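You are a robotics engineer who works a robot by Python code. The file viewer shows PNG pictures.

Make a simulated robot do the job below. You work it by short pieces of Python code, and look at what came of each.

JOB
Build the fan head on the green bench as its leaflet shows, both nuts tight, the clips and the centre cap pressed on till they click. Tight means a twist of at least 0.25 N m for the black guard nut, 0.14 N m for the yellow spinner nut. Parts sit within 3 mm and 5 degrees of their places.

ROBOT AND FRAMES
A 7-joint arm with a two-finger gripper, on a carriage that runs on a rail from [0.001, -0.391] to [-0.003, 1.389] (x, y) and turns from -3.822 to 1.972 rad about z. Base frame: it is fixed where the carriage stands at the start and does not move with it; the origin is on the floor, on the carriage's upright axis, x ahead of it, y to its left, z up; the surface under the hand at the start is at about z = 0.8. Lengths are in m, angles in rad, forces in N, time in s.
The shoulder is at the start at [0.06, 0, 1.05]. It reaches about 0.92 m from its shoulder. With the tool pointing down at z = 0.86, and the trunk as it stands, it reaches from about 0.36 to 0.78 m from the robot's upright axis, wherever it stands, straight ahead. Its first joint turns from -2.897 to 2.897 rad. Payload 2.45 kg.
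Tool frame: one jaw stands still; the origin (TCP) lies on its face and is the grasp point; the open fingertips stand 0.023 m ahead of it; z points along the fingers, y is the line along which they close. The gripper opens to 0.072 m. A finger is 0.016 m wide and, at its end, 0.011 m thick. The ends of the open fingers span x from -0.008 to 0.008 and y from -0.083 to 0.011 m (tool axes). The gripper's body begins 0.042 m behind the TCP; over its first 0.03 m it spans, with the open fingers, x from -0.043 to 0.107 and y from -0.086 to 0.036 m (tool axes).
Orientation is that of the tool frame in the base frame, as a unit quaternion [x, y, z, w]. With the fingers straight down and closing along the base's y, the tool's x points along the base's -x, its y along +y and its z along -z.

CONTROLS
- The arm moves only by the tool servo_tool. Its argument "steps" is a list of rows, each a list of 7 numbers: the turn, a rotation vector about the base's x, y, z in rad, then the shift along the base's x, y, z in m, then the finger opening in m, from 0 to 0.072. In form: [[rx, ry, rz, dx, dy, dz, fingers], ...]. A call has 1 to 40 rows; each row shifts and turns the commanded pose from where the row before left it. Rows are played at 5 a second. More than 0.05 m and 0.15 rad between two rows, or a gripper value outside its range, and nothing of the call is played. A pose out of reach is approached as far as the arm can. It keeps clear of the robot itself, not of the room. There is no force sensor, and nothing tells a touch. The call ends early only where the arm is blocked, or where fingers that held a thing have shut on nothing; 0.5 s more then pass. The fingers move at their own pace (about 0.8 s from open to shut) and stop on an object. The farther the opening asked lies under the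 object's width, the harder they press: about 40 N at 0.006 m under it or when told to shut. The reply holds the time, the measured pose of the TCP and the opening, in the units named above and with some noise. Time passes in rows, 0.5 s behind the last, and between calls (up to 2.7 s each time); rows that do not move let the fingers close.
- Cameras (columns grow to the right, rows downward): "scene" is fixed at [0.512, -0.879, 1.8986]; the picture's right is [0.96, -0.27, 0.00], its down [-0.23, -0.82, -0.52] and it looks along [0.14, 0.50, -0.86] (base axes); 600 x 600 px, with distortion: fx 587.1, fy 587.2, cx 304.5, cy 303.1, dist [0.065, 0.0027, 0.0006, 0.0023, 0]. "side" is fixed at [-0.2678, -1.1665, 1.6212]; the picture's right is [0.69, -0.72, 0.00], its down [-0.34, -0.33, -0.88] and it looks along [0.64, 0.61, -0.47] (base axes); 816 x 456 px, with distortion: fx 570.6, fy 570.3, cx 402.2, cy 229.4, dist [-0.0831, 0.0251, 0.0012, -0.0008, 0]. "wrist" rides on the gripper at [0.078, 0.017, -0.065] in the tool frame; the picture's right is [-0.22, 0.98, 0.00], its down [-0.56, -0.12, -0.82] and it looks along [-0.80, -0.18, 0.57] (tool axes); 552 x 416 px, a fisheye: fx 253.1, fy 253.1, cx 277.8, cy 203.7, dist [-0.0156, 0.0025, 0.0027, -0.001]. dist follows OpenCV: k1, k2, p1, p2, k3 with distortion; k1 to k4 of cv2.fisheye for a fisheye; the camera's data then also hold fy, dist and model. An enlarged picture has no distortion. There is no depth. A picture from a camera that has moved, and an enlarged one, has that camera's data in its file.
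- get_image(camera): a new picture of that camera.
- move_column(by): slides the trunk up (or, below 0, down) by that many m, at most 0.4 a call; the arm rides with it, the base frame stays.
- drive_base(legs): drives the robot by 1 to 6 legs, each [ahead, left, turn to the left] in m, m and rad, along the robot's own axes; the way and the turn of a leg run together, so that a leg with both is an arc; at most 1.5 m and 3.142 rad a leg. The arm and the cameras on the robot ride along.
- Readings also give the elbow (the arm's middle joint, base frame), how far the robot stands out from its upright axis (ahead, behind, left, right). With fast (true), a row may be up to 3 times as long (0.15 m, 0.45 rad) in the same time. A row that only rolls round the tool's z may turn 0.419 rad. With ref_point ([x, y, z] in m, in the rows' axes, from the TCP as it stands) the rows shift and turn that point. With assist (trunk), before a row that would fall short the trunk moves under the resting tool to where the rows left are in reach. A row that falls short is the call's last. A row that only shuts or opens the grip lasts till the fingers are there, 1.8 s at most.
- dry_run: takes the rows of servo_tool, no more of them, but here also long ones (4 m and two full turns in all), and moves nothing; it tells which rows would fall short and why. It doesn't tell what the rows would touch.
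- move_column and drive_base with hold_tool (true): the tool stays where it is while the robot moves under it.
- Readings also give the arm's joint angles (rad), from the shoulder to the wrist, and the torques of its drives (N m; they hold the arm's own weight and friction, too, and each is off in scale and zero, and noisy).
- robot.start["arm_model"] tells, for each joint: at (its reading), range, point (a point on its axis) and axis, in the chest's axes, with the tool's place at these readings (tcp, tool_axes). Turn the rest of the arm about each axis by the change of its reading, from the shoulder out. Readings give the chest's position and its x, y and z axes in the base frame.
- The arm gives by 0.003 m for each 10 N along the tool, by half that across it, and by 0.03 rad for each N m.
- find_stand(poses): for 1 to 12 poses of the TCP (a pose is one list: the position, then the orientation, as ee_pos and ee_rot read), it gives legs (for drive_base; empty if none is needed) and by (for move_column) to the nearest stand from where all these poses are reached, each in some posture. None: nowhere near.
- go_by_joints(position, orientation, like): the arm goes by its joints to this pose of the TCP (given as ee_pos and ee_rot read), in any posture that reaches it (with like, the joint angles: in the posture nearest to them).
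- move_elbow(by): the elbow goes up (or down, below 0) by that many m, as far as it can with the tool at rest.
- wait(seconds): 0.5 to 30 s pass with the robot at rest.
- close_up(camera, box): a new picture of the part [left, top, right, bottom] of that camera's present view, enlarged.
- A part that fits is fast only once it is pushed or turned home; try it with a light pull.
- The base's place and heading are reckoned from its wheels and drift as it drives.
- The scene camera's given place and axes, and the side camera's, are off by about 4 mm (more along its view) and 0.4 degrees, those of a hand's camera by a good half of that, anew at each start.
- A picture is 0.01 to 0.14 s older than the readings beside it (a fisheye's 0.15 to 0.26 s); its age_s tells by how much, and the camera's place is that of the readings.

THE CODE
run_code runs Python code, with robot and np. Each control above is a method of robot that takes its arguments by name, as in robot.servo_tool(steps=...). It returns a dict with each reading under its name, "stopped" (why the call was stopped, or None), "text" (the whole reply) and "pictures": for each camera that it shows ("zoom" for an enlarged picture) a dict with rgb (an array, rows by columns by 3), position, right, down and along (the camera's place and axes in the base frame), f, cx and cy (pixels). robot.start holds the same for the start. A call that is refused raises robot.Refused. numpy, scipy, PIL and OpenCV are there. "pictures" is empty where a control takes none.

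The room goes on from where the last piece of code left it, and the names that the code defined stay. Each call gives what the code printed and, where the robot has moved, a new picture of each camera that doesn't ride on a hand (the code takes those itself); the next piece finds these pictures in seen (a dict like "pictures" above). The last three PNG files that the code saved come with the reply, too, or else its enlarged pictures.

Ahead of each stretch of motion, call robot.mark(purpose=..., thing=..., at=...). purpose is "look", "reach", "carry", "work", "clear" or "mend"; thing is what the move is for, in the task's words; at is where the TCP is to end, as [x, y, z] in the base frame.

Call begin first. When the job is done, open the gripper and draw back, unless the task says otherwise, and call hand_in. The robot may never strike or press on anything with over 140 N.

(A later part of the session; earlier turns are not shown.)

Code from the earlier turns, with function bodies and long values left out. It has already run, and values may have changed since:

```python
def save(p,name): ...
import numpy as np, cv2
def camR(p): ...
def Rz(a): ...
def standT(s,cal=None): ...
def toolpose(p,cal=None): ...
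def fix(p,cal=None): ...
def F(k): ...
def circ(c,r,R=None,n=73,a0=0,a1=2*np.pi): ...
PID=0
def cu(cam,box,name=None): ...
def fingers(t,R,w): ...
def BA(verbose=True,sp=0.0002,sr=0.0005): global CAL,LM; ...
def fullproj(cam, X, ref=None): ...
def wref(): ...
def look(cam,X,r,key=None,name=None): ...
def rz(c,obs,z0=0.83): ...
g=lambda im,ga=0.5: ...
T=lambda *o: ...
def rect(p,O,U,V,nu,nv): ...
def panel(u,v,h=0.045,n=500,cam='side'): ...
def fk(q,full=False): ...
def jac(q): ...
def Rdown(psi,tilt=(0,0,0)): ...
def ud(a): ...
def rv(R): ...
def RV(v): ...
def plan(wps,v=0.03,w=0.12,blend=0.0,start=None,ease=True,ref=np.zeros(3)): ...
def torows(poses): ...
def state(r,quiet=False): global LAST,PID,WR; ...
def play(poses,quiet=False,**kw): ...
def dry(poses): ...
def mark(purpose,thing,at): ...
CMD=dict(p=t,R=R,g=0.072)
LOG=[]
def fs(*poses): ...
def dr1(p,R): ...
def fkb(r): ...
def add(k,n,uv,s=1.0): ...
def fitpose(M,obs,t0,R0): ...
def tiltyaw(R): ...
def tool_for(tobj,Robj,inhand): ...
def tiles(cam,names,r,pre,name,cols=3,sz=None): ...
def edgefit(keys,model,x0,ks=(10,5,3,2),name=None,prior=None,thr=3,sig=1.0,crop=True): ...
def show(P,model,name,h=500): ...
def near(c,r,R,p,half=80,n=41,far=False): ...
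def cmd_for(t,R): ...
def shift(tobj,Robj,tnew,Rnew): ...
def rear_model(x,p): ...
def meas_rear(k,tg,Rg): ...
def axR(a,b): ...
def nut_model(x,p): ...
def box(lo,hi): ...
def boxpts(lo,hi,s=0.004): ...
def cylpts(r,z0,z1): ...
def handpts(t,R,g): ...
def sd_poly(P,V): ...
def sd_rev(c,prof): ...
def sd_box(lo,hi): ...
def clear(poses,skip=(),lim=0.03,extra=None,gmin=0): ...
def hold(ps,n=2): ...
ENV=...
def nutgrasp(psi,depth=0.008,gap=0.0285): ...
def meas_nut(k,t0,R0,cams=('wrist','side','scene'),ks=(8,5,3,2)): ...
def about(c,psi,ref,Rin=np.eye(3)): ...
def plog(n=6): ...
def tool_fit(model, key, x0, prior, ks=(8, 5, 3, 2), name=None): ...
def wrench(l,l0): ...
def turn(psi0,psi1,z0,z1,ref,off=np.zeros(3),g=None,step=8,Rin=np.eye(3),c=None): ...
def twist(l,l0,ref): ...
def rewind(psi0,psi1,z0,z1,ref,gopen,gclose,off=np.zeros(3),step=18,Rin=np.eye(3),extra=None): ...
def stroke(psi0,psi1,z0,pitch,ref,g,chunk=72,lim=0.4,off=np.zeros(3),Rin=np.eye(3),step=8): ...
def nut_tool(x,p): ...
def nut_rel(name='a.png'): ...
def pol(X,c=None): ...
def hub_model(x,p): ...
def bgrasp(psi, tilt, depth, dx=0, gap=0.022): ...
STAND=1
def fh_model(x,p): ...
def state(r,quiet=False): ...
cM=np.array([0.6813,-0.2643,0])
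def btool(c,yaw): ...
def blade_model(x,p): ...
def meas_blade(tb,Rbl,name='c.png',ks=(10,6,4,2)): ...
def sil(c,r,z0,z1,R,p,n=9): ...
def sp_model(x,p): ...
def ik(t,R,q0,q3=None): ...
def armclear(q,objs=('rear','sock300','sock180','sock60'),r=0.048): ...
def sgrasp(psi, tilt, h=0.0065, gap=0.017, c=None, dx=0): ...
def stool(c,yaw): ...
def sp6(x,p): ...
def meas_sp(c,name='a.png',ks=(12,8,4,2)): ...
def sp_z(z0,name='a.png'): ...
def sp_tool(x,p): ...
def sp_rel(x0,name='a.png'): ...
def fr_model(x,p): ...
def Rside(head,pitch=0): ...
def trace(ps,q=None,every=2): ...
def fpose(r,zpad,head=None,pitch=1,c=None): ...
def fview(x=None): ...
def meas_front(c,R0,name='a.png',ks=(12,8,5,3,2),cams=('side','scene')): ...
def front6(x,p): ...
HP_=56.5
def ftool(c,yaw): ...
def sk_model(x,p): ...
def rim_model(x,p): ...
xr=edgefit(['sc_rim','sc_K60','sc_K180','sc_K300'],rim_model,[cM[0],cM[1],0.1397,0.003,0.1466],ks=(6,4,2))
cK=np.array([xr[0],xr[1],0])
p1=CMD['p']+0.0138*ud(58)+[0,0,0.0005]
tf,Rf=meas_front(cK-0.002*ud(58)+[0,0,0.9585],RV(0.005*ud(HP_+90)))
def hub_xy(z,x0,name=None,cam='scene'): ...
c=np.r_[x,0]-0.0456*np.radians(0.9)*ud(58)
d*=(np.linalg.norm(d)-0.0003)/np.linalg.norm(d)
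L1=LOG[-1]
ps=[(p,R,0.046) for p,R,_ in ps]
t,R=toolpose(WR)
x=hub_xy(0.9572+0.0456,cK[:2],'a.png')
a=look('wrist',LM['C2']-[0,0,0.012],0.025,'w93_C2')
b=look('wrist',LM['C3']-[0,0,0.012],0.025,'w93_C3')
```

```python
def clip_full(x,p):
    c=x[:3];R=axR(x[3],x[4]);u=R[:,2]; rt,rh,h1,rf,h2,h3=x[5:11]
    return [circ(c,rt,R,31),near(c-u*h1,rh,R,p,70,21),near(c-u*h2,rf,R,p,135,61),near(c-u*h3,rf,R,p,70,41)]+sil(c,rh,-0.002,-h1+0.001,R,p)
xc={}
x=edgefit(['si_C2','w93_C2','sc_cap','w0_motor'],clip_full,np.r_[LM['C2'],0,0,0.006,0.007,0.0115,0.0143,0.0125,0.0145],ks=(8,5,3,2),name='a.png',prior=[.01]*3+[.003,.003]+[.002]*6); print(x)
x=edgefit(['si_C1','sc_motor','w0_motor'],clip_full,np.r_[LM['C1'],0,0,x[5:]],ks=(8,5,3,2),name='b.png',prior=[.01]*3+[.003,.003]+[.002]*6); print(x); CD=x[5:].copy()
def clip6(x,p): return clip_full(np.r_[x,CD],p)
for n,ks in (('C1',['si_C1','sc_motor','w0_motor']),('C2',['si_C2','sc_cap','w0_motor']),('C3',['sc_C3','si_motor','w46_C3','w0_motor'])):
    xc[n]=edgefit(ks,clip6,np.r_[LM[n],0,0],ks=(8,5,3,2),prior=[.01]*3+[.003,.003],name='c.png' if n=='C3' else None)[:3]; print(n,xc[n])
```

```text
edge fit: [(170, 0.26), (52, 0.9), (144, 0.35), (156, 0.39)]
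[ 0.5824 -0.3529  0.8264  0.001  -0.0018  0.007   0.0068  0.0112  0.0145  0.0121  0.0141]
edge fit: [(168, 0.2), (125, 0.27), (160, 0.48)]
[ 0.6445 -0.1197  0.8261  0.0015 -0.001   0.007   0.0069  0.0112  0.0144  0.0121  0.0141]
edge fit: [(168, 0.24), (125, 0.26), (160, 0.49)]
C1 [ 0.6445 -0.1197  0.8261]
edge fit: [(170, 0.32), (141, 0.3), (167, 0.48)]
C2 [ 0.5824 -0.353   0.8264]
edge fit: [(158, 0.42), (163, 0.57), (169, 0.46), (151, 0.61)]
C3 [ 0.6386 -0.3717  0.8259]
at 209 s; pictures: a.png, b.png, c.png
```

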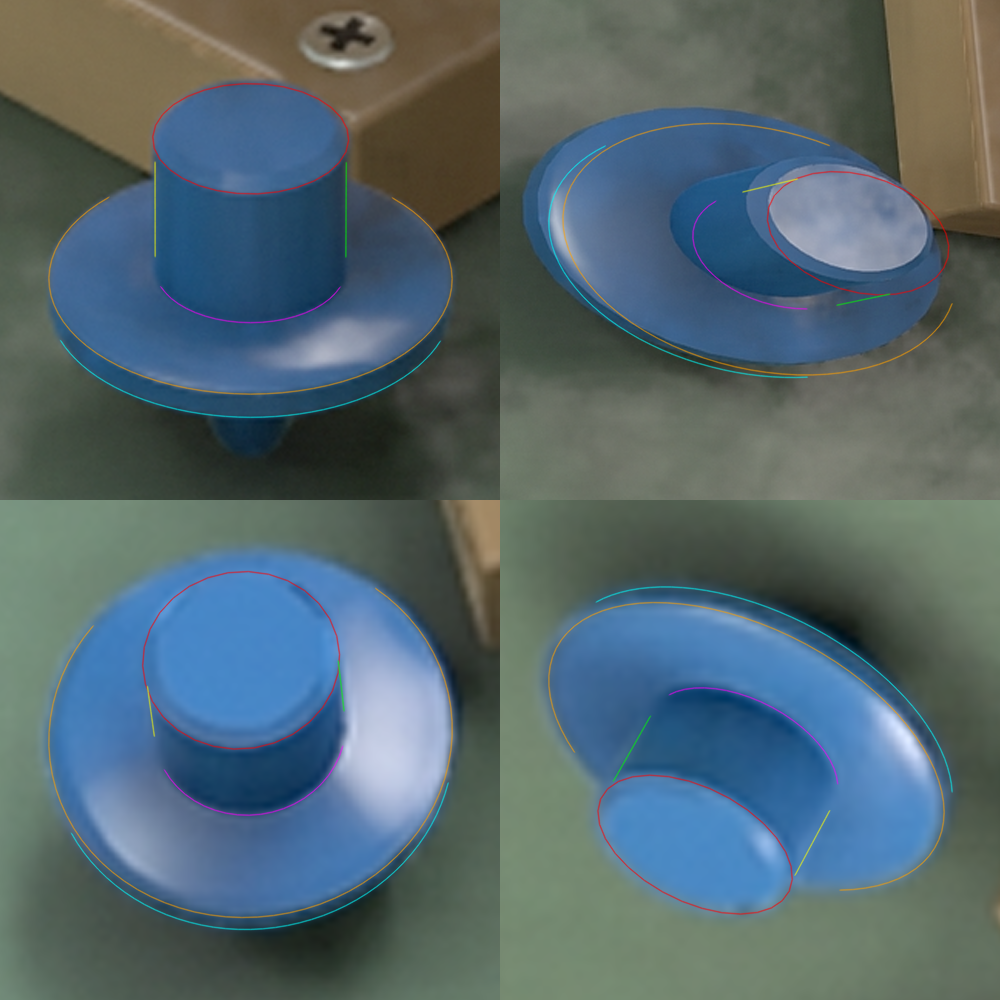

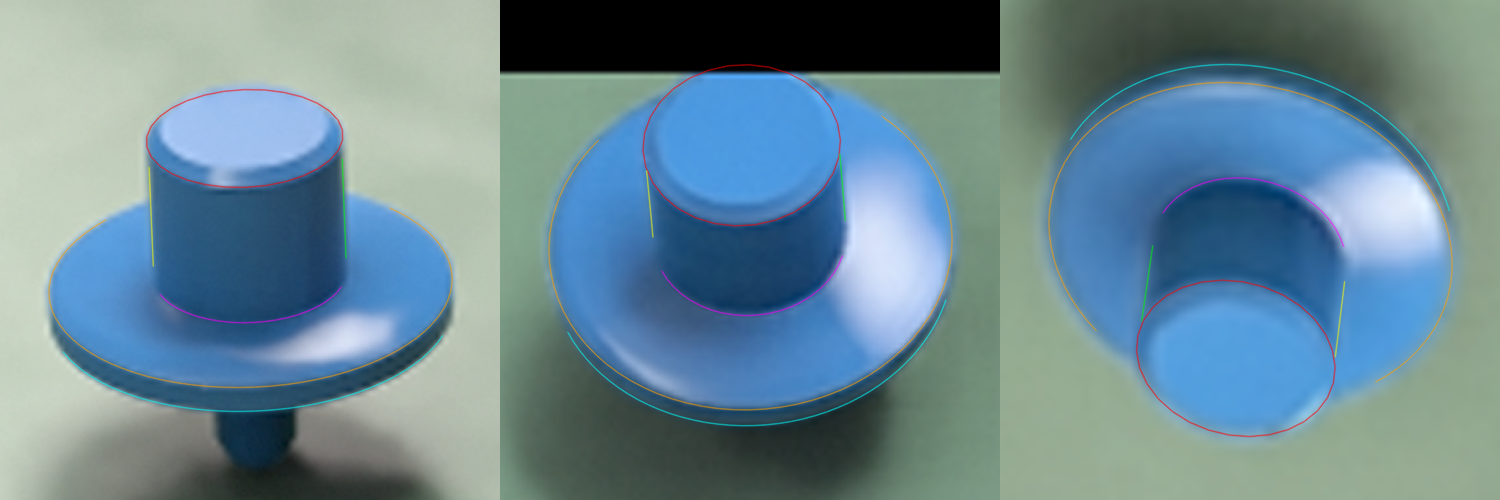

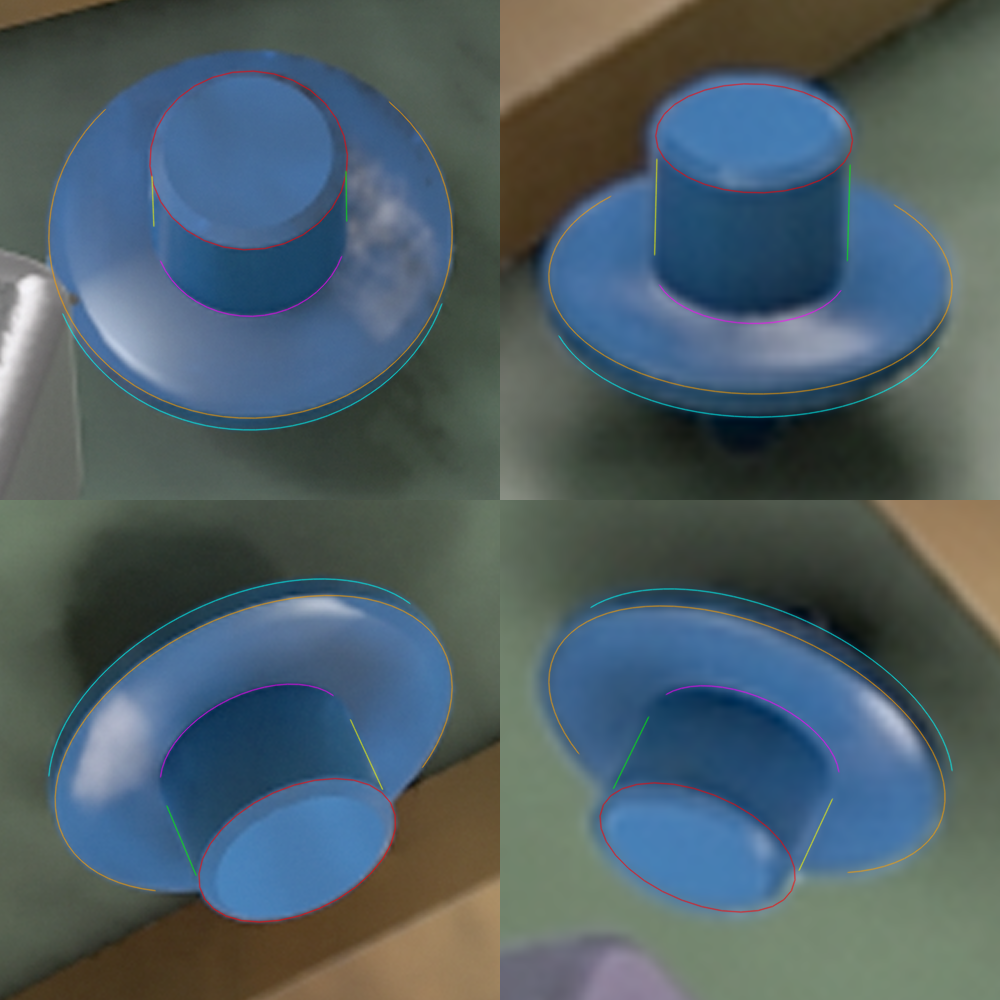

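```python
ENV['batten2']=sd_box((0.617,-0.752,0.8),(0.638,-0.448,0.82)); ENV['cross']=sd_box((0.499,-0.61,0.8),(0.617,-0.59,0.818))
ENV['front']=sd_rev(cM,[(0.136,0.957),(0.136,0.9615),(0.128,0.9615),(0.125,0.973),(0.12,0.982),(0.098,0.997),(0.03,1.0035)])
for k in ('blade','spinner'): ENV.pop(k,None)
CLP=[(0.003,0.8),(0.003,0.812),(0.0145,0.812),(0.0145,0.8142),(0.007,0.815),(0.007,0.8272)]
for n in xc: ENV[n]=sd_rev(xc[n],CLP)
def cgrasp(c,psi,tilt,gap=0.007,lift=0.0015):
    # the finger's lowest corner stands 'lift' over the flange, 2 mm on the wrist's side of the axis
    s=np.sign(tilt);a=np.radians(abs(tilt))
    return sgrasp(psi,tilt,h=-0.0112+lift+0.008*np.sin(a),gap=gap,c=c,dx=s*(0.002-0.008*np.cos(a)))
def worst(t,R,gv,skip):
    H=handpts(t,R,gv); b=sorted((f(X[::3]).min(),o,h) for o,f in ENV.items() if o not in skip for h,X in H.items() if not(h in('fix','mov') and o=='table')); return ' '.join('%s/%s %.0f'%(o,h,d*1000) for d,o,h in b[:3])
def qseed(psi): return np.array([0,1.0,0,1.3,-0.3,1.1,np.clip(-np.radians(psi-75),-2.8,2.8)])
for n,azs in (('C3',(235,248)),('C2',(205,220,235)),('C1',(105,120,135))):
    for az in azs:
        for tl in (30,35,40,-35,-45):
            psi=az-90 if tl>0 else az+90-360
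            t,R=cgrasp(xc[n],psi,tl,0.009); q,e1,e2=ik(t,R,qseed(psi),0)
            print(n,az,tl,'psi',psi,'ik %.1f'%(e1*1000),q[3:].round(1),'arm %.0f'%(armclear(q)*1000),worst(t,R,0.022,(n,)))
```

```text
C3 235 30 psi 145 ik 0.0 [ 1.8  1.1  0.6 -2.3] arm 31 rear/box -1 rear/flange 4 front/flange 9
C3 235 35 psi 145 ik 0.0 [ 1.8  1.2  0.6 -2.5] arm 42 rear/box 8 base/fix 12 rear/flange 14
C3 235 40 psi 145 ik 0.0 [ 1.8  1.3  0.7 -2.7] arm 54 table/cam 9 base/fix 13 rear/box 16
C3 235 -35 psi -35 ik 0.0 [1.8 1.1 0.6 0.7] arm 44 front/cam -20 rear/cam -3 base/mov 10
C3 235 -45 psi -35 ik 0.0 [1.8 1.3 0.8 0.4] arm 68 front/cam -13 rear/cam -3 base/mov 12
C3 248 30 psi 158 ik 0.0 [ 1.7  0.8  0.7 -2.4] arm 33 rear/box 2 rear/flange 6 front/flange 11
C3 248 35 psi 158 ik 0.0 [ 1.7  0.9  0.8 -2.5] arm 44 rear/box 11 base/fix 14 rear/flange 16
C3 248 40 psi 158 ik 0.0 [ 1.7  1.   0.8 -2.7] arm 56 table/cam 9 base/fix 16 rear/box 19
C3 248 -35 psi -22 ik 0.0 [1.7 0.8 0.8 0.7] arm 44 front/cam -20 rear/cam -3 base/mov 13
C3 248 -45 psi -22 ik 0.0 [1.7 1.  1.  0.4] arm 69 front/cam -14 rear/cam -3 base/mov 15
C2 205 30 psi 115 ik 0.0 [ 2.1 -0.6 -0.4  0.3] arm 46 cap/cam 5 rear/box 12 rear/flange 17
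C2 205 35 psi 115 ik 0.0 [ 2.2 -0.5 -0.5  0.3] arm 57 cap/cam 1 board/cam 11 rear/box 19
C2 205 40 psi 115 ik 0.0 [ 2.2 -0.4 -0.7  0.3] arm 69 cap/cam -6 board/cam -0 table/cam 10
C2 205 -35 psi -65 ik 0.0 [ 2.1 -0.2 -0.4  3. ] arm 60 front/cam -14 rear/cam -3 base/fix 17
C2 205 -45 psi -65 ik 0.0 [ 2.2 -0.2 -0.7  3. ] arm 84 front/cam -6 rear/cam -3 base/fix 20
C2 220 30 psi 130 ik 0.0 [ 2.1 -1.1 -0.4  0.6] arm 49 cap/cam 2 rear/box 15 base/mov 15
C2 220 35 psi 130 ik 0.0 [ 2.1 -0.9 -0.5  0.4] arm 61 cap/cam -6 board/cam 11 base/mov 16
C2 220 40 psi 130 ik 0.0 [ 2.1 -0.8 -0.7  0.4] arm 73 cap/cam -8 board/cam -0 table/cam 10
C2 220 -35 psi -50 ik 0.0 [ 2.1 -0.7 -0.2  3. ] arm 61 front/cam -15 rear/cam -4 base/fix 15
C2 220 -45 psi -50 ik 0.0 [ 2.1 -0.6 -0.5  3. ] arm 86 front/cam -6 rear/cam -2 base/fix 18
C2 235 30 psi 145 ik 0.0 [ 2.   1.4  0.5 -2.6] arm 49 batten/cam 12 base/mov 12 rear/box 14
C2 235 35 psi 145 ik 0.0 [ 2.   1.5  0.6 -2.8] arm 61 batten/cam 1 board/cam 11 base/mov 14
C2 235 40 psi 145 ik 0.0 [ 2.  -1.2 -0.7  0.5] arm 73 batten/cam -3 board/cam 2 table/cam 10
C2 235 -35 psi -35 ik 0.0 [2.  1.4 0.6 0.4] arm 59 front/cam -17 rear/cam -3 base/fix 14
C2 235 -45 psi -35 ik 0.0 [2.  1.5 0.8 0.1] arm 83 front/cam -9 rear/cam -3 base/fix 16
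C1 105 30 psi 15 ik 0.0 [ 1.  -0.9  1.4  1.8] arm 64 rear/box 26 table/cam 31 front/box 32
C1 105 35 psi 15 ik 0.0 [ 1.  -1.   1.4  1.8] arm 75 table/cam 21 rear/box 36 front/box 41
C1 105 40 psi 15 ik 0.0 [ 1.  -1.1  1.5  1.8] arm 85 table/cam 10 rear/box 44 front/box 50
C1 105 -35 psi -165 ik 0.0 [ 1.1  2.9 -1.4  2.7] arm 76 front/cam -10 rear/cam -3 rear/flange 44
C1 105 -45 psi -165 ik 0.0 [ 1.   2.8 -1.6  2.8] arm 96 rear/cam -3 front/cam -2 table/box 41
C1 120 30 psi 30 ik 0.0 [ 1.2 -1.   1.1  1.7] arm 64 rear/box 24 front/box 30 table/cam 31
C1 120 35 psi 30 ik 0.0 [ 1.2 -1.1  1.2  1.8] arm 76 table/cam 21 rear/box 34 front/box 39
C1 120 40 psi 30 ik 0.0 [ 1.2 -1.2  1.3  1.8] arm 87 table/cam 10 rear/box 42 base/mov 46
C1 120 -35 psi -150 ik 0.0 [ 1.3  2.7 -1.1  2.5] arm 73 front/cam -13 rear/cam -3 rear/flange 41
C1 120 -45 psi -150 ik 0.0 [ 1.3  2.6 -1.3  2.7] arm 97 front/cam -3 rear/cam -2 table/box 41
C1 135 30 psi 45 ik 0.0 [ 1.3 -1.   0.9  1.7] arm 59 rear/box 22 front/box 27 table/cam 31
C1 135 35 psi 45 ik 0.0 [ 1.3 -1.1  0.9  1.8] arm 71 table/cam 21 rear/box 30 front/box 36
C1 135 40 psi 45 ik 0.0 [ 1.4 -1.2  1.   1.9] arm 83 table/cam 10 rear/box 39 base/mov 42
C1 135 -35 psi -135 ik 4.6 [1.4 1.2 2.  3. ] arm 53 front/cam -15 rear/cam -4 rear/flange 36
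C1 135 -45 psi -135 ik 0.0 [ 1.4  2.3 -1.   2.6] arm 90 front/cam -6 rear/cam -2 table/box 41
at 209 s; pictures: none, as the robot has not moved
```

```python
PS,TL=162,36
tc,Rc=cgrasp(xc['C3'],PS,TL,0.012); az=ud(PS+90)
p0,R0=CMD['p'].copy(),CMD['R'].copy()
back=plan([(p0-0.02*ud(HP_)+[0,0,0.001],R0,0.046)],v=0.007,ease=False)
pre=tc+0.024*az+[0,0,0.006]
wp=[(p0-0.06*ud(HP_),R0,0.024),(*cmd_for(tc+0.085*az+[0,0,0.06],Rc),0.024),(*cmd_for(pre+0.02*az+[0,0,0.01],Rc),0.024),(*cmd_for(pre,Rc),0.024)]
ps=plan(wp,v=0.02,w=0.135,blend=1.5,start=back[-1]); ps=[(p,R,0.046 if i<2 else 0.024) for i,(p,R,_) in enumerate(ps)]
clear(back);clear(ps); trace(ps,every=3)
ins=plan([(*cmd_for(tc,Rc),0.024)],v=0.005,start=ps[-1]); clear(ins); dry(back+ps+ins);
```

```text
clear: front/fix 2.0@0, rear/fix 4.1@0, rear/mov 12.9@0 | rows 3
clear: rear/fix 9.7@0, C3/fix 11.6@22, C3/mov 11.6@22, front/fix 13.6@0, table/fix 22.2@22, table/mov 22.2@22, table/cam 24.1@22, rear/box 26.0@22, rear/mov 27.0@0, batten2/mov 28.8@19, C2/fix 28.8@22 | rows 23
0 [ 0.38  0.91 -0.01  1.99  1.16  1.89 -1.94] 0.0 0.0 [ 0.486 -0.56   0.962]
3 [ 0.46  0.92 -0.01  1.96  1.03  1.88 -2.  ] 0.0 0.0 [ 0.478 -0.594  0.964]
6 [ 0.46  0.92 -0.01  1.84  0.88  1.75 -2.12] 0.0 0.0 [ 0.511 -0.609  0.98 ]
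9 [ 0.44  0.91 -0.01  1.75  0.76  1.59 -2.24] 0.0 0.0 [ 0.539 -0.61   1.001]
12 [ 0.4   0.88 -0.01  1.7   0.68  1.39 -2.36] 0.0 0.0 [ 0.558 -0.598  1.023]
15 [ 0.36  0.85 -0.01  1.71  0.65  1.14 -2.49] 0.0 0.0 [ 0.565 -0.576  1.04 ]
18 [ 0.3   0.86 -0.01  1.74  0.72  0.94 -2.59] 0.0 0.0 [ 0.57  -0.544  1.028]
21 [ 0.23  0.93 -0.01  1.72  0.82  0.87 -2.6 ] 0.0 0.0 [ 0.582 -0.507  0.995]
22 [ 0.22  0.93 -0.    1.72  0.83  0.86 -2.6 ] 0.0 0.0 [ 0.583 -0.502  0.992]
clear: C3/fix 1.8@6, C3/mov 1.8@6, rear/box 11.9@6, base/fix 14.6@6, table/fix 16.2@6, table/mov 16.2@6, table/cam 18.1@6, rear/flange 19.0@6, front/box 20.9@6, C2/fix 21.0@6, base/mov 23.1@6, front/flange 24.7@6, batten2/cam 26.0@6 | rows 7
every row is in reach
at 209 s; pictures: scene, side
```

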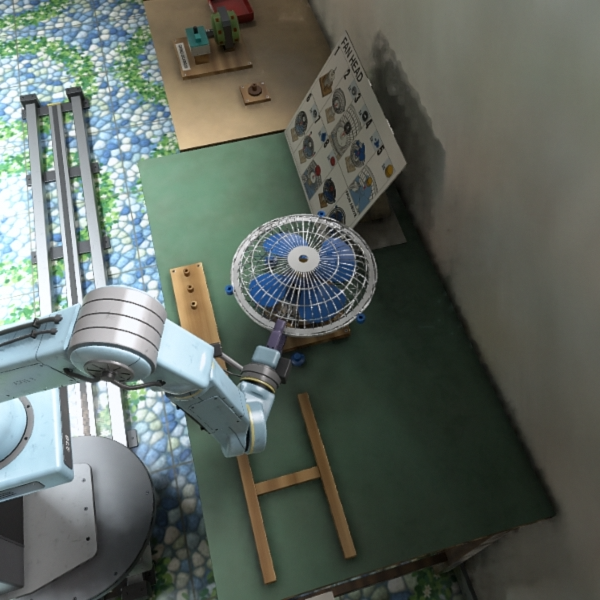

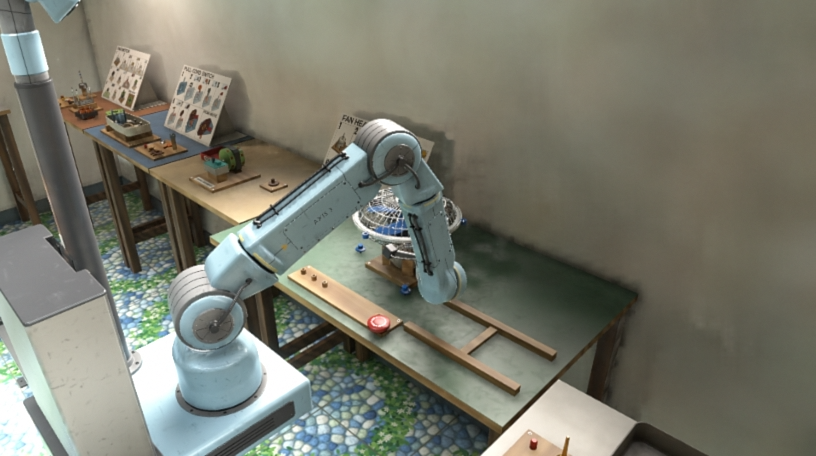

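```python
mark('clear','front guard',back[-1][0]); play(back,quiet=True)
mark('reach','clip',cmd_for(tc,Rc)[0]); play(hold(ps,2))
def clip_w(c,name='a.png',pz=0.003,tilt=0.002,ks=(14,8,5,3,2),R0=np.eye(3)):
    k='w%d_C'%PID; look('wrist',c-[0,0,0.012],0.028,k); v=np.cross([0,0,1],R0[:,2])
    x=edgefit([k],clip6,np.r_[c,v[:2]],prior=[.01,.01,pz,tilt,tilt],name=name,ks=ks,thr=2); print('clip by wrist',x[:3],((x[:3]-c)*1000).round(2),np.degrees(axR(x[3],x[4])[:2,2]).round(2)); return x
x=clip_w(xc['C3'])
p=look('side',np.array([0.62,-0.42,0.91]),0.1,None,'b.png')
xx=hub_xy(0.9572+0.0456,cK[:2]); print(pol(np.r_[xx,0],cK))
```

```text
t 214.8 pid 95 stopped None tcp [ 0.6154 -0.4     0.8483] err mm [-1.4  0.7  2.8] mrad [-1.   2.3 -3.1] w 0.024
   q [ 0.147  0.93  -0.112  1.726  0.895  0.934 -2.665] tau [ -0.67 -23.98  -0.77  -6.95   0.22   0.34  -0.02]
edge fit: [(153, 0.45)]
clip by wrist [ 0.6376 -0.3719  0.8266] [-1.   -0.28  0.63] [-0.08 -0.08]
edge fit: [(90, 0.31)]
[  1.4 240.9   0. ]
at 215 s; pictures: scene, side, a.png, b.png
```

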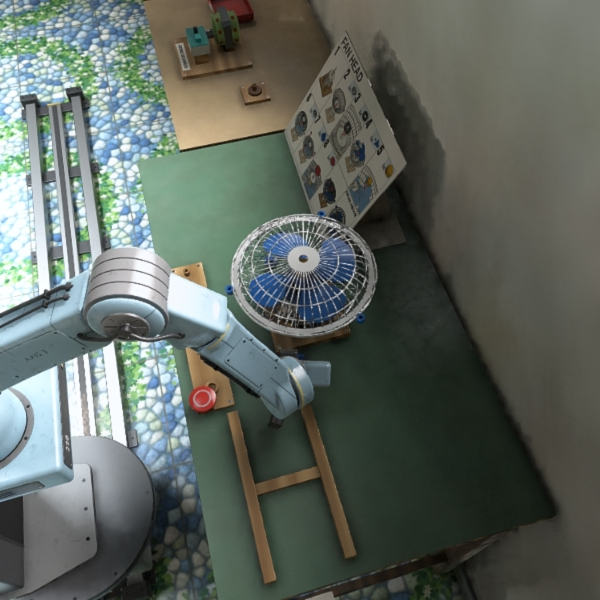

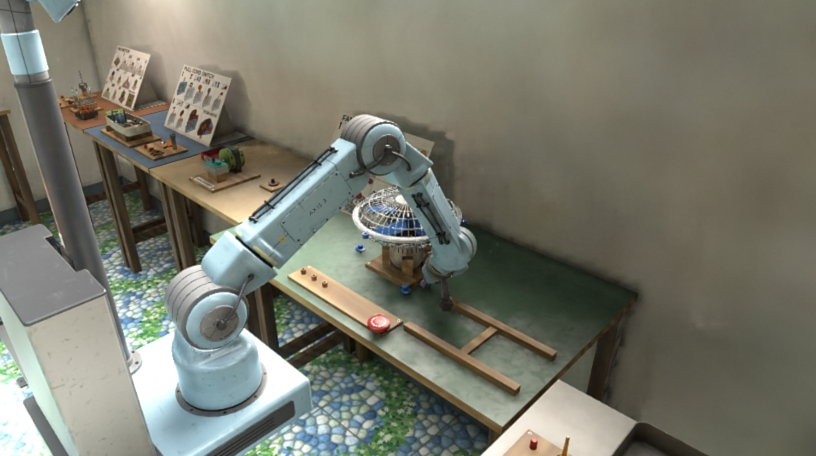

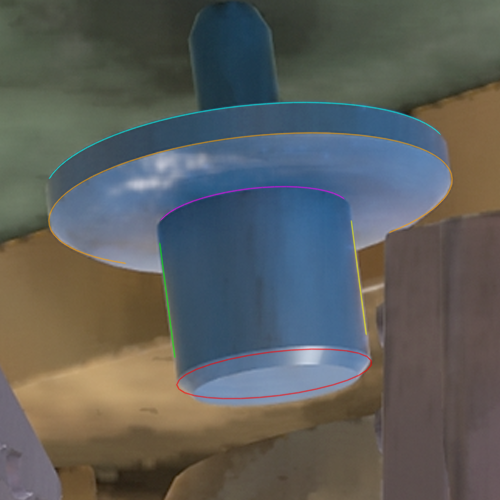

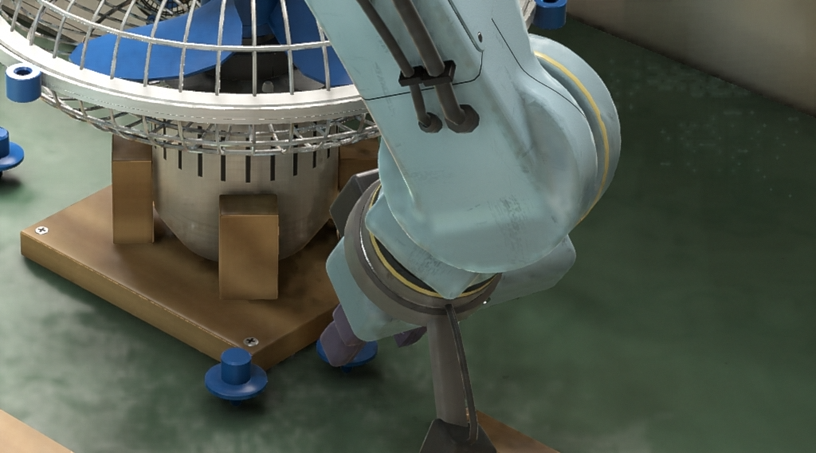

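```python
def rel_to(td):
    return CMD['p']+standT(STAND)[0].T@(td-toolpose(WR)[0])
cw=x[:3]
p1=rel_to(cgrasp(cw,PS,TL,0.010,0.0025)[0])
play(hold(plan([(p1,None,None)],v=0.006,ease=False),2))
x=clip_w(cw); cw=x[:3]; d=cgrasp(cw,PS,TL,0.0073,0.0012)[0]-toolpose(WR)[0]; print('to go: along',d@ud(PS+90)*1000,'close',d@ud(PS)*1000,'z',d[2]*1000)
```

```text
t 216.3 pid 96 stopped None tcp [ 0.6269 -0.3805  0.8405] err mm [ 0.3 -0.9  2.3] mrad [-1.2  1.7 -3.6] w 0.024
   q [ 0.113  0.955 -0.103  1.691  0.913  0.915 -2.628] tau [ -0.57 -24.31  -0.76  -7.04   0.21   0.33  -0.07]
edge fit: [(134, 0.28)]
clip by wrist [ 0.6371 -0.3719  0.8264] [-0.5   0.02 -0.22] [-0.07 -0.03]
to go: along -0.879310673906603 close -0.1046754870414387 z -0.9892748206675739
at 216 s; pictures: scene, side, a.png
```

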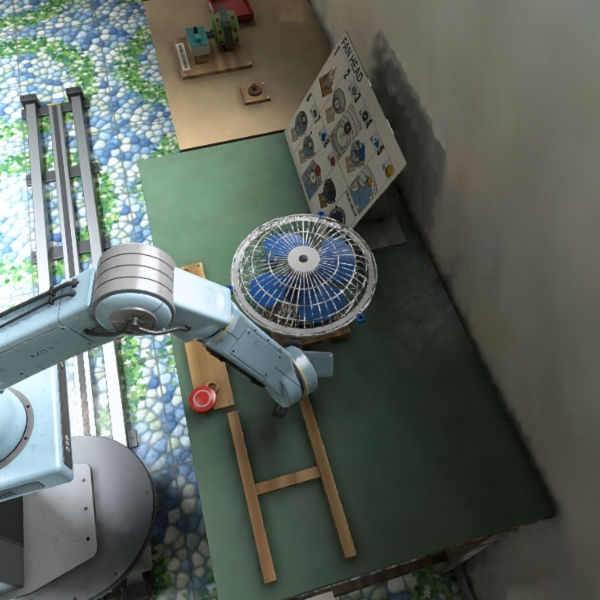

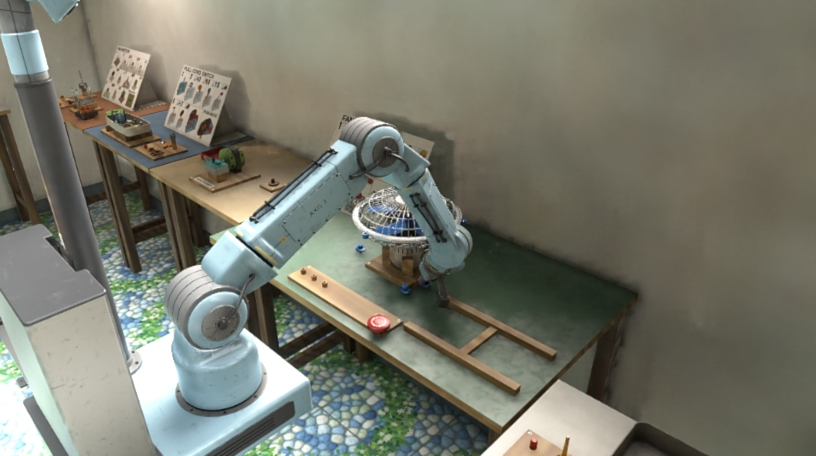

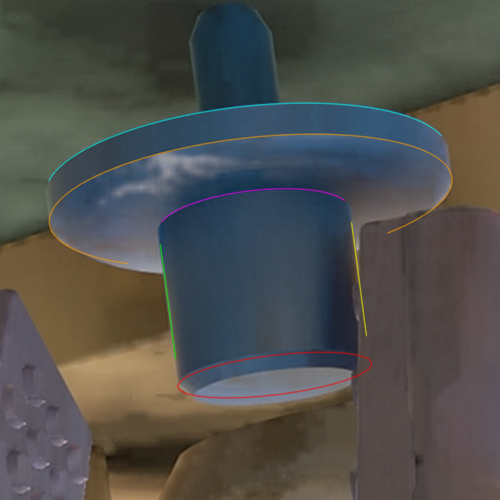

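```python
play([(CMD['p'],CMD['R'],gv) for gv in (0.017,0.005,0.005,0.005)])
x=clip_w(cw,tilt=0.05); t,R=toolpose(WR); c_in=(R.T@(x[:3]-t),R.T@axR(x[3],x[4])); print(c_in[0])
SK={a:cK+0.1461*ud(a+np.degrees(xr[3]))+[0,0,0.961] for a in (60,180,300)}
for a in SK:
    look('side',SK[a],0.02,'si_K%d_'%a)
x=edgefit(['sc_K180','si_K180_'],sk_model,np.r_[SK[180],0.0078,0.0043],name='b.png');print(x,SK[180])
x=edgefit(['sc_K300','si_K300_'],sk_model,np.r_[SK[300],0.0078,0.0043],name='c.png');print(x,SK[300])
```

```text
t 217.9 pid 97 stopped None tcp [ 0.6269 -0.3805  0.8405] err mm [ 0.3 -0.8  2.3] mrad [-1.1  1.6 -3.4] w 0.0121
   q [ 0.113  0.955 -0.103  1.691  0.913  0.913 -2.628] tau [ -0.39 -23.77  -0.97  -7.51   0.16   0.38  -0.06]
edge fit: [(143, 0.37)]
clip by wrist [ 0.6354 -0.3721  0.8261] [-1.68 -0.21 -0.22] [-0.29 -0.25]
[ 0.0011 -0.0058  0.0171]
edge fit: [(54, 0.25), (69, 0.22)]
[ 0.5359 -0.2648  0.9612  0.0076  0.0042] [ 0.5358 -0.2645  0.961 ]
edge fit: [(49, 0.3), (50, 0.35)]
[ 0.7553 -0.3904  0.9607  0.008   0.0035] [ 0.7554 -0.3902  0.961 ]
at 218 s; pictures: scene, side, a.png, b.png, c.png
```

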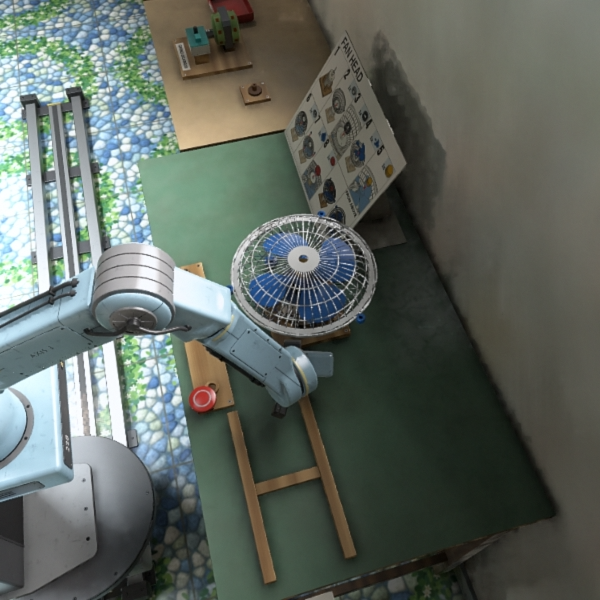

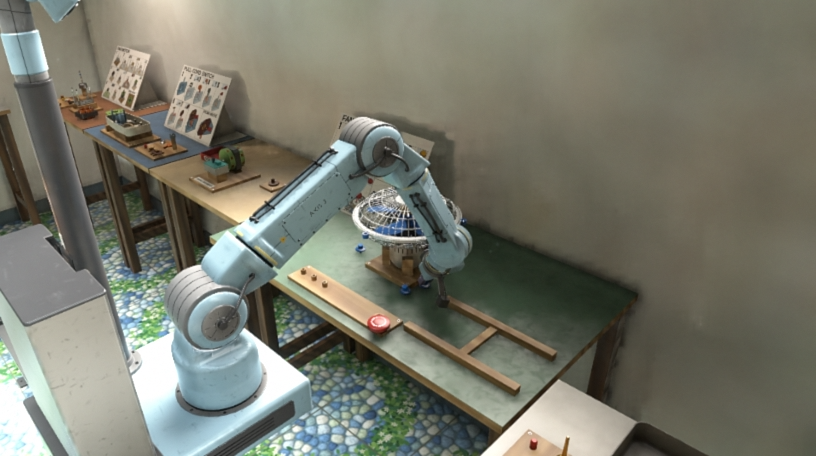

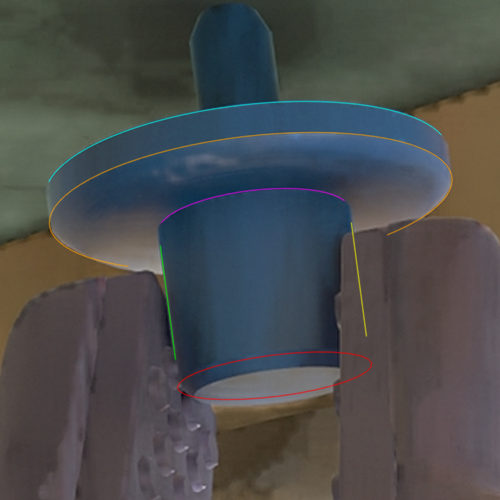

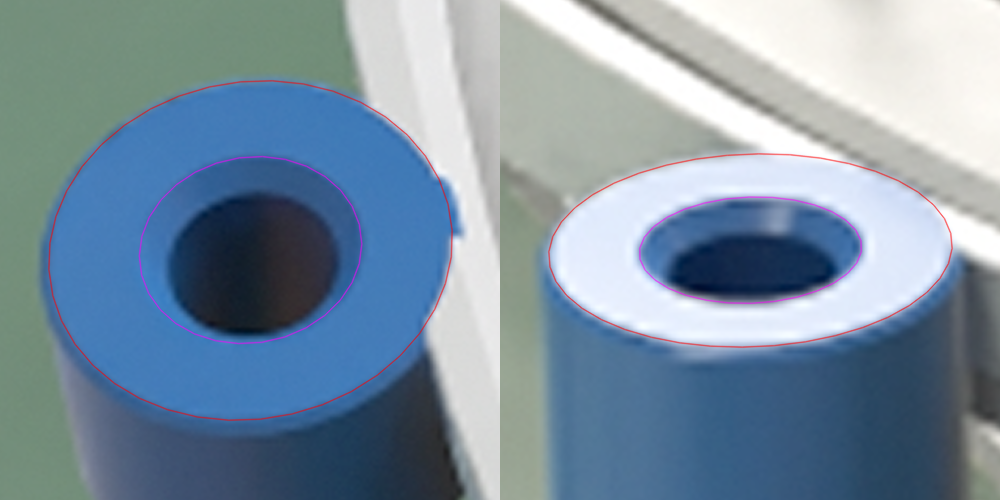

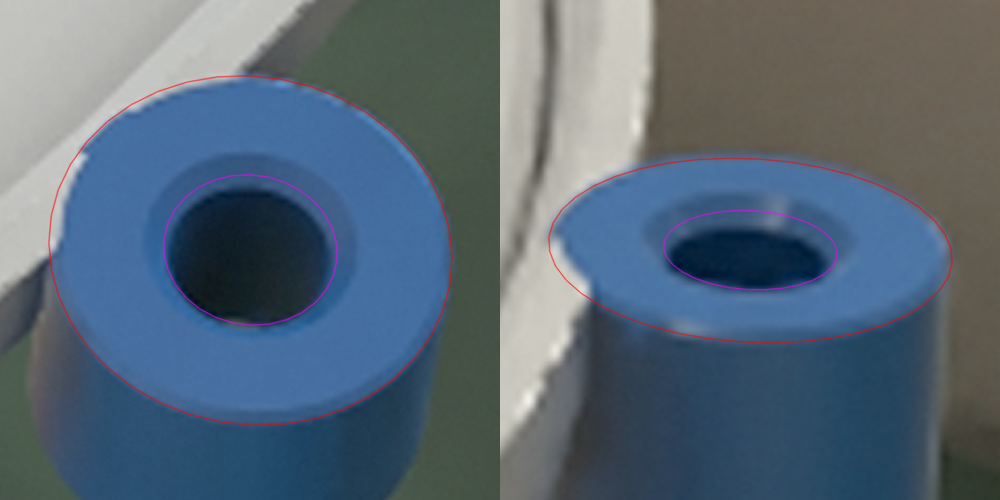

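```python
for a in SK: SK[a][2]=0.9612
def ctool(c,yaw): return cmd_for(*tool_for(c,Rz(np.radians(yaw)),c_in))
CPT=np.vstack([cylpts(0.0145,-0.014,-0.012),cylpts(0.003,-0.0262,-0.014)])
ENV.pop('C3'); c0=toolpose(WR)[0]+toolpose(WR)[1]@c_in[0]; YC=18; KA=300
wp=[(*ctool(c0+0.012*az+[0,0,0.008],0),None),(*ctool(c0+0.07*az+[0.01,0,0.04],3),None),(*ctool([0.68,-0.465,0.93],10),None),(*ctool([0.735,-0.44,1.005],YC),None),(*ctool(SK[KA]+[0,-0.002,0.052],YC),None),(*ctool(SK[KA]+[0,0,0.031],YC),None)]
ps=plan(wp,v=0.022,blend=1.2,ref=c_in[0]); clear(ps,extra=c_in[0]+CPT@c_in[1].T,gmin=0.013); r=dry(ps)
```

```text
clear: table/held 2.0@0, sock300/held 4.0@17, rear/held 5.0@17, front/held 8.3@17, front/fix 13.4@17, rear/box 14.7@0, base/held 17.1@0, table/mov 19.4@0, table/fix 19.4@0, front/box 20.2@0, sock300/mov 21.4@17, sock300/fix 21.4@17, rear/fix 21.5@17, table/cam 21.7@0, base/fix 21.7@0, rear/flange 21.7@0, front/mov 23.4@17, batten2/held 23.8@3, rear/mov 24.3@17, C2/fix 25.3@0, batten2/cam 26.6@0, front/flange 27.3@0, C2/held 27.7@0, base/mov 27.8@0 | rows 18
every row is in reach
at 218 s; pictures: scene, side
```

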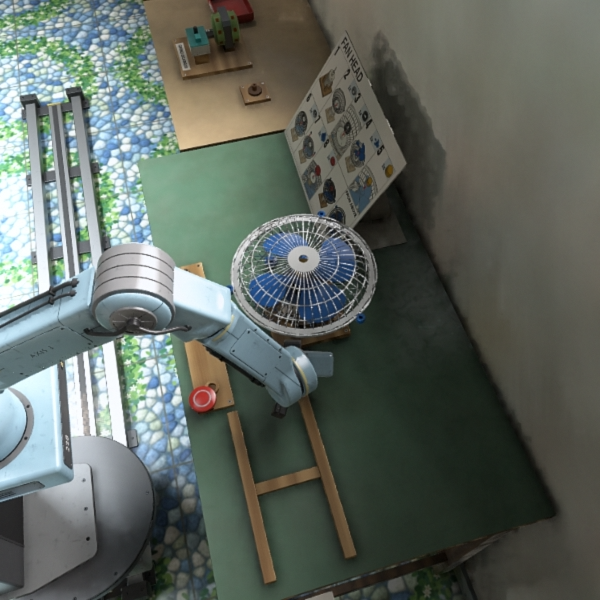

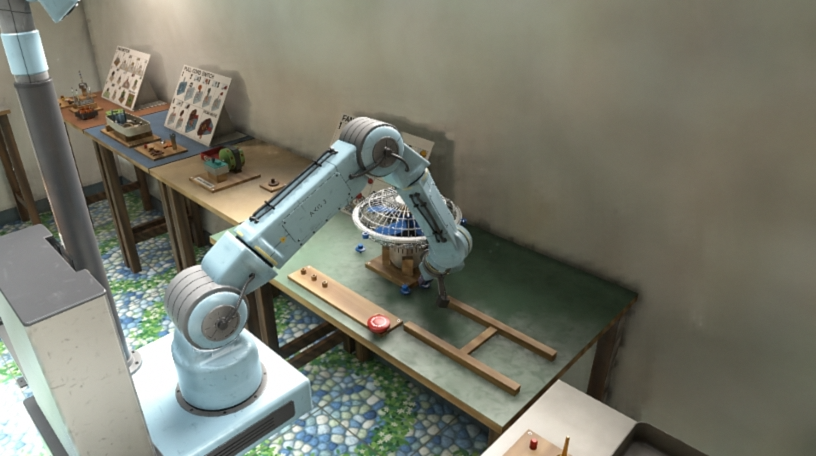

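```python
mark('carry','clip',ctool(SK[KA]+[0,0,0.0141],YC)[0]); play(hold(ps,2))
def sock_model(x,p):
    c=x[:3]; return [circ(c,0.0076,None,41),circ(c,0.0042,None,31),near(c-[0,0,x[3]],0.008,None,p,70,21)]+sil(c,0.008,-0.002,-0.011,None,p)
def clip_sock(KA,seated=False):
    t,R=toolpose(WR); c=t+R@c_in[0]; k='w%d_K'%PID; look('wrist',(c+SK[KA])/2-[0,0,0.005],0.034,k)
    v=np.cross([0,0,1],(R@c_in[1])[:,2])
    x=edgefit([k],clip6,np.r_[c,v[:2]],prior=[.005,.005,.005,.05,.05],ks=(20,12,8,5,3,2),thr=2)
    sm=(lambda x,p:sock_model(x,p)[2:]) if seated else sock_model
    y=edgefit([k],sm,np.r_[SK[KA],SH],prior=[.003,.003,.003,SHP],ks=(16,10,6,3,2),thr=2)
    u=axR(x[3],x[4])[:,2]; tip=x[:3]-0.0262*u
    print('socket seen off',((y[:3]-SK[KA])*1000).round(2),'h',round(y[3],4),'tip-socket',((tip-y[:3])*1000).round(2),'gap',round((x[2]-0.0141-y[2])*1000,2),'tilt',np.degrees(u[:2]).round(1),'in hand',((R.T@(x[:3]-t)-c_in[0])*1000).round(2))
    ks=[k]
    for cam in ('side','scene'): look(cam,SK[KA]+[0,0,0.01],0.03,'%s%d_K'%(cam,PID)); ks.append('%s%d_K'%(cam,PID))
    x2=x.copy(); x2[:3]+=SK[KA]-y[:3]
    show(ks,lambda p:clip6(x,p)+sm(y,p) if p['cam']=='wrist' else clip6(x2,p)+sm(np.r_[SK[KA],y[3]],p),'a.png',h=480)
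    return x,y,tip-y[:3]
SH,SHP=0.0125,0.002
x,y,e=clip_sock(KA)
```

```text
t 222.0 pid 98 stopped None tcp [ 0.75   -0.4014  1.0089] err mm [ 0.6 -0.2  2.3] mrad [ 0.1 -2.3 -4.2] w 0.0121
   q [ 0.14   1.084 -0.12   0.761  0.168  1.777 -2.449] tau [ -0.38 -28.59  -0.79 -11.32   0.39   0.32  -0.07]
edge fit: [(126, 0.33)]
edge fit: [(106, 0.26)]
socket seen off [-0.81 -0.34  0.51] h 0.0116 tip-socket [ 0.36 -2.25  7.55] gap 19.65 tilt [ 0.8 -0.2] in hand [ 1.47  0.7  -2.23]
at 222 s; pictures: scene, side, a.png
```

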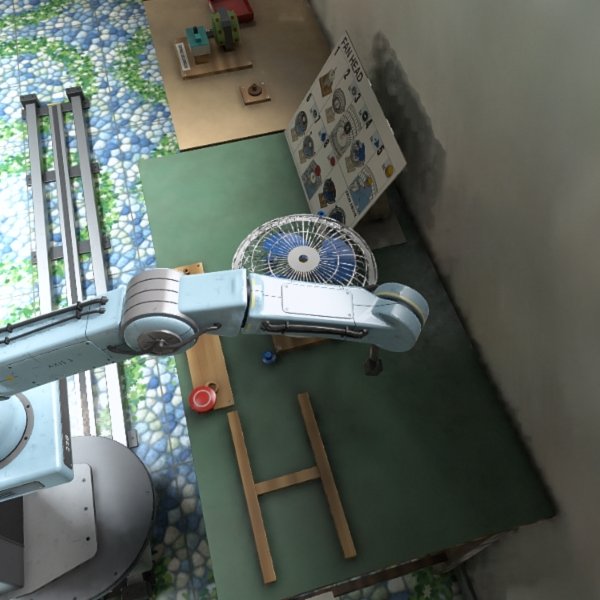

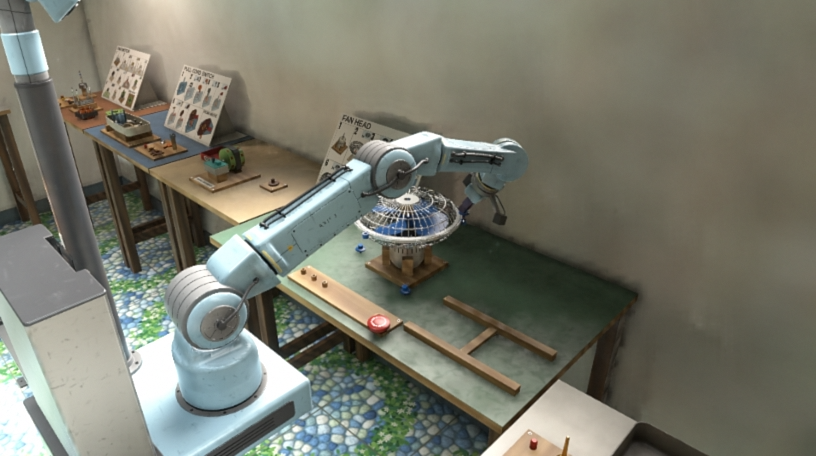

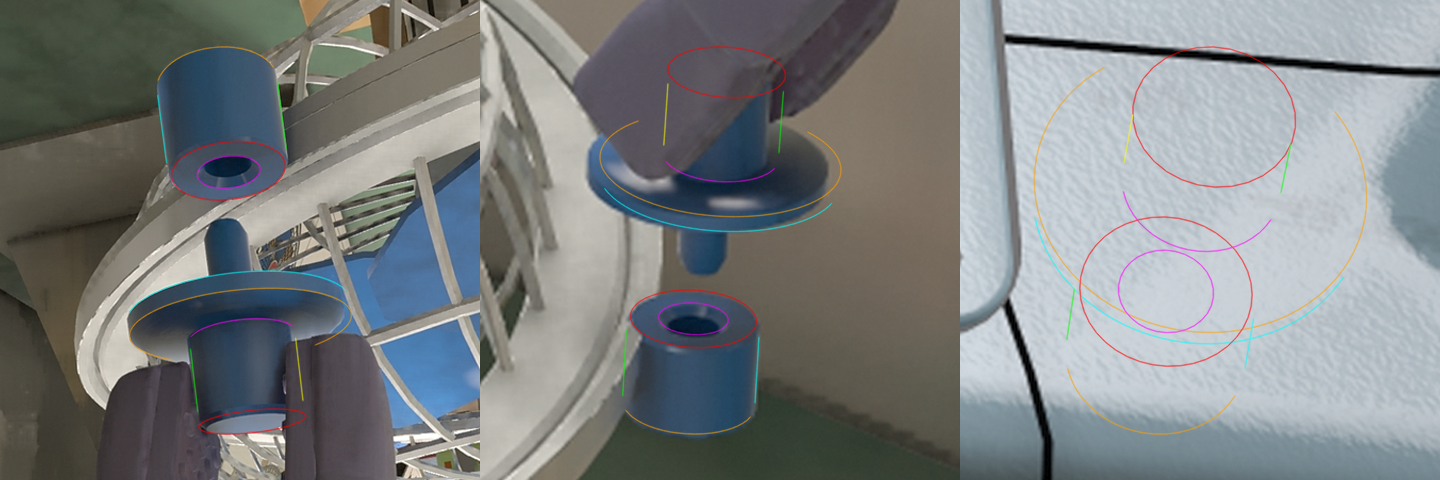

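```python
SH,SHP=0.0118,0.0002
def clip_sock(KA,seated=False,cams=('side',)):
    t,R=toolpose(WR); c=t+R@c_in[0]; k='w%d_K'%PID; look('wrist',(c+SK[KA])/2-[0,0,0.005],0.03,k)
    v=np.cross([0,0,1],(R@c_in[1])[:,2])
    sm=(lambda x,p:sock_model(x,p)[2:]) if seated else sock_model
    y=edgefit([k],sm,np.r_[SK[KA],SH],prior=[.002,.002,.002,SHP],ks=(20,12,6,3,2),thr=2)
    for cam in ('side','scene'): look(cam,SK[KA]+[0,0,0.01],0.03,'%s%d_K'%(cam,PID))
    pw=F(k); pw['position']=pw['position']+SK[KA]-y[:3]; c=c+SK[KA]-y[:3]
    x=edgefit([pw]+['%s%d_K'%(cam,PID) for cam in cams],clip6,np.r_[c,v[:2]],prior=[.003,.003,.005,.05,.05],ks=(14,8,5,3,2),thr=2)
    u=axR(x[3],x[4])[:,2]; tip=x[:3]-0.0262*u
    print('socket seen off',((y[:3]-SK[KA])*1000).round(2),'tip-socket',((tip-SK[KA])*1000).round(2),'gap',round((x[2]-0.0141-SK[KA][2])*1000,2),'tilt',np.degrees(u[:2]).round(1),'slid in hand',((x[:3]-c)*1000).round(2))
    show([pw,'side%d_K'%PID,'scene%d_K'%PID],lambda p:clip6(x,p)+sm(np.r_[SK[KA],y[3]],p),'a.png',h=480)
    return x,tip-SK[KA]
Lfree=LOG[-1]; pz=CMD['p']+[-0.001,-0.0002,-0.0186]
play(hold(plan([(pz+[0,0,0.015],None,None),(pz,None,None)],v=0.003,ease=False),1)); print(wrench(LOG[-1],Lfree))
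x,e=clip_sock(KA,True)
```

```text
t 223.7 pid 99 stopped None tcp [ 0.7483 -0.4018  0.9913] err mm [-0.1 -0.3  3.2] mrad [ 1.7 -0.8 -4.6] w 0.0121
   q [ 0.141  1.091 -0.113  0.799  0.187  1.726 -2.454] tau [ -0.05 -27.66  -0.62 -10.67   0.36   0.17  -0.09]
[-2.7033  0.3189 -1.9133  0.0794 -0.5383 -0.3572]
edge fit: [(34, 0.46)]
edge fit: [(137, 0.48), (30, 0.89)]
socket seen off [-0.69  0.06 -0.36] tip-socket [ -0.08  -0.19 -10.51] gap 1.59 tilt [0.  0.3] slid in hand [ 0.26  0.58 -0.29]
at 224 s; pictures: scene, side, a.png
```

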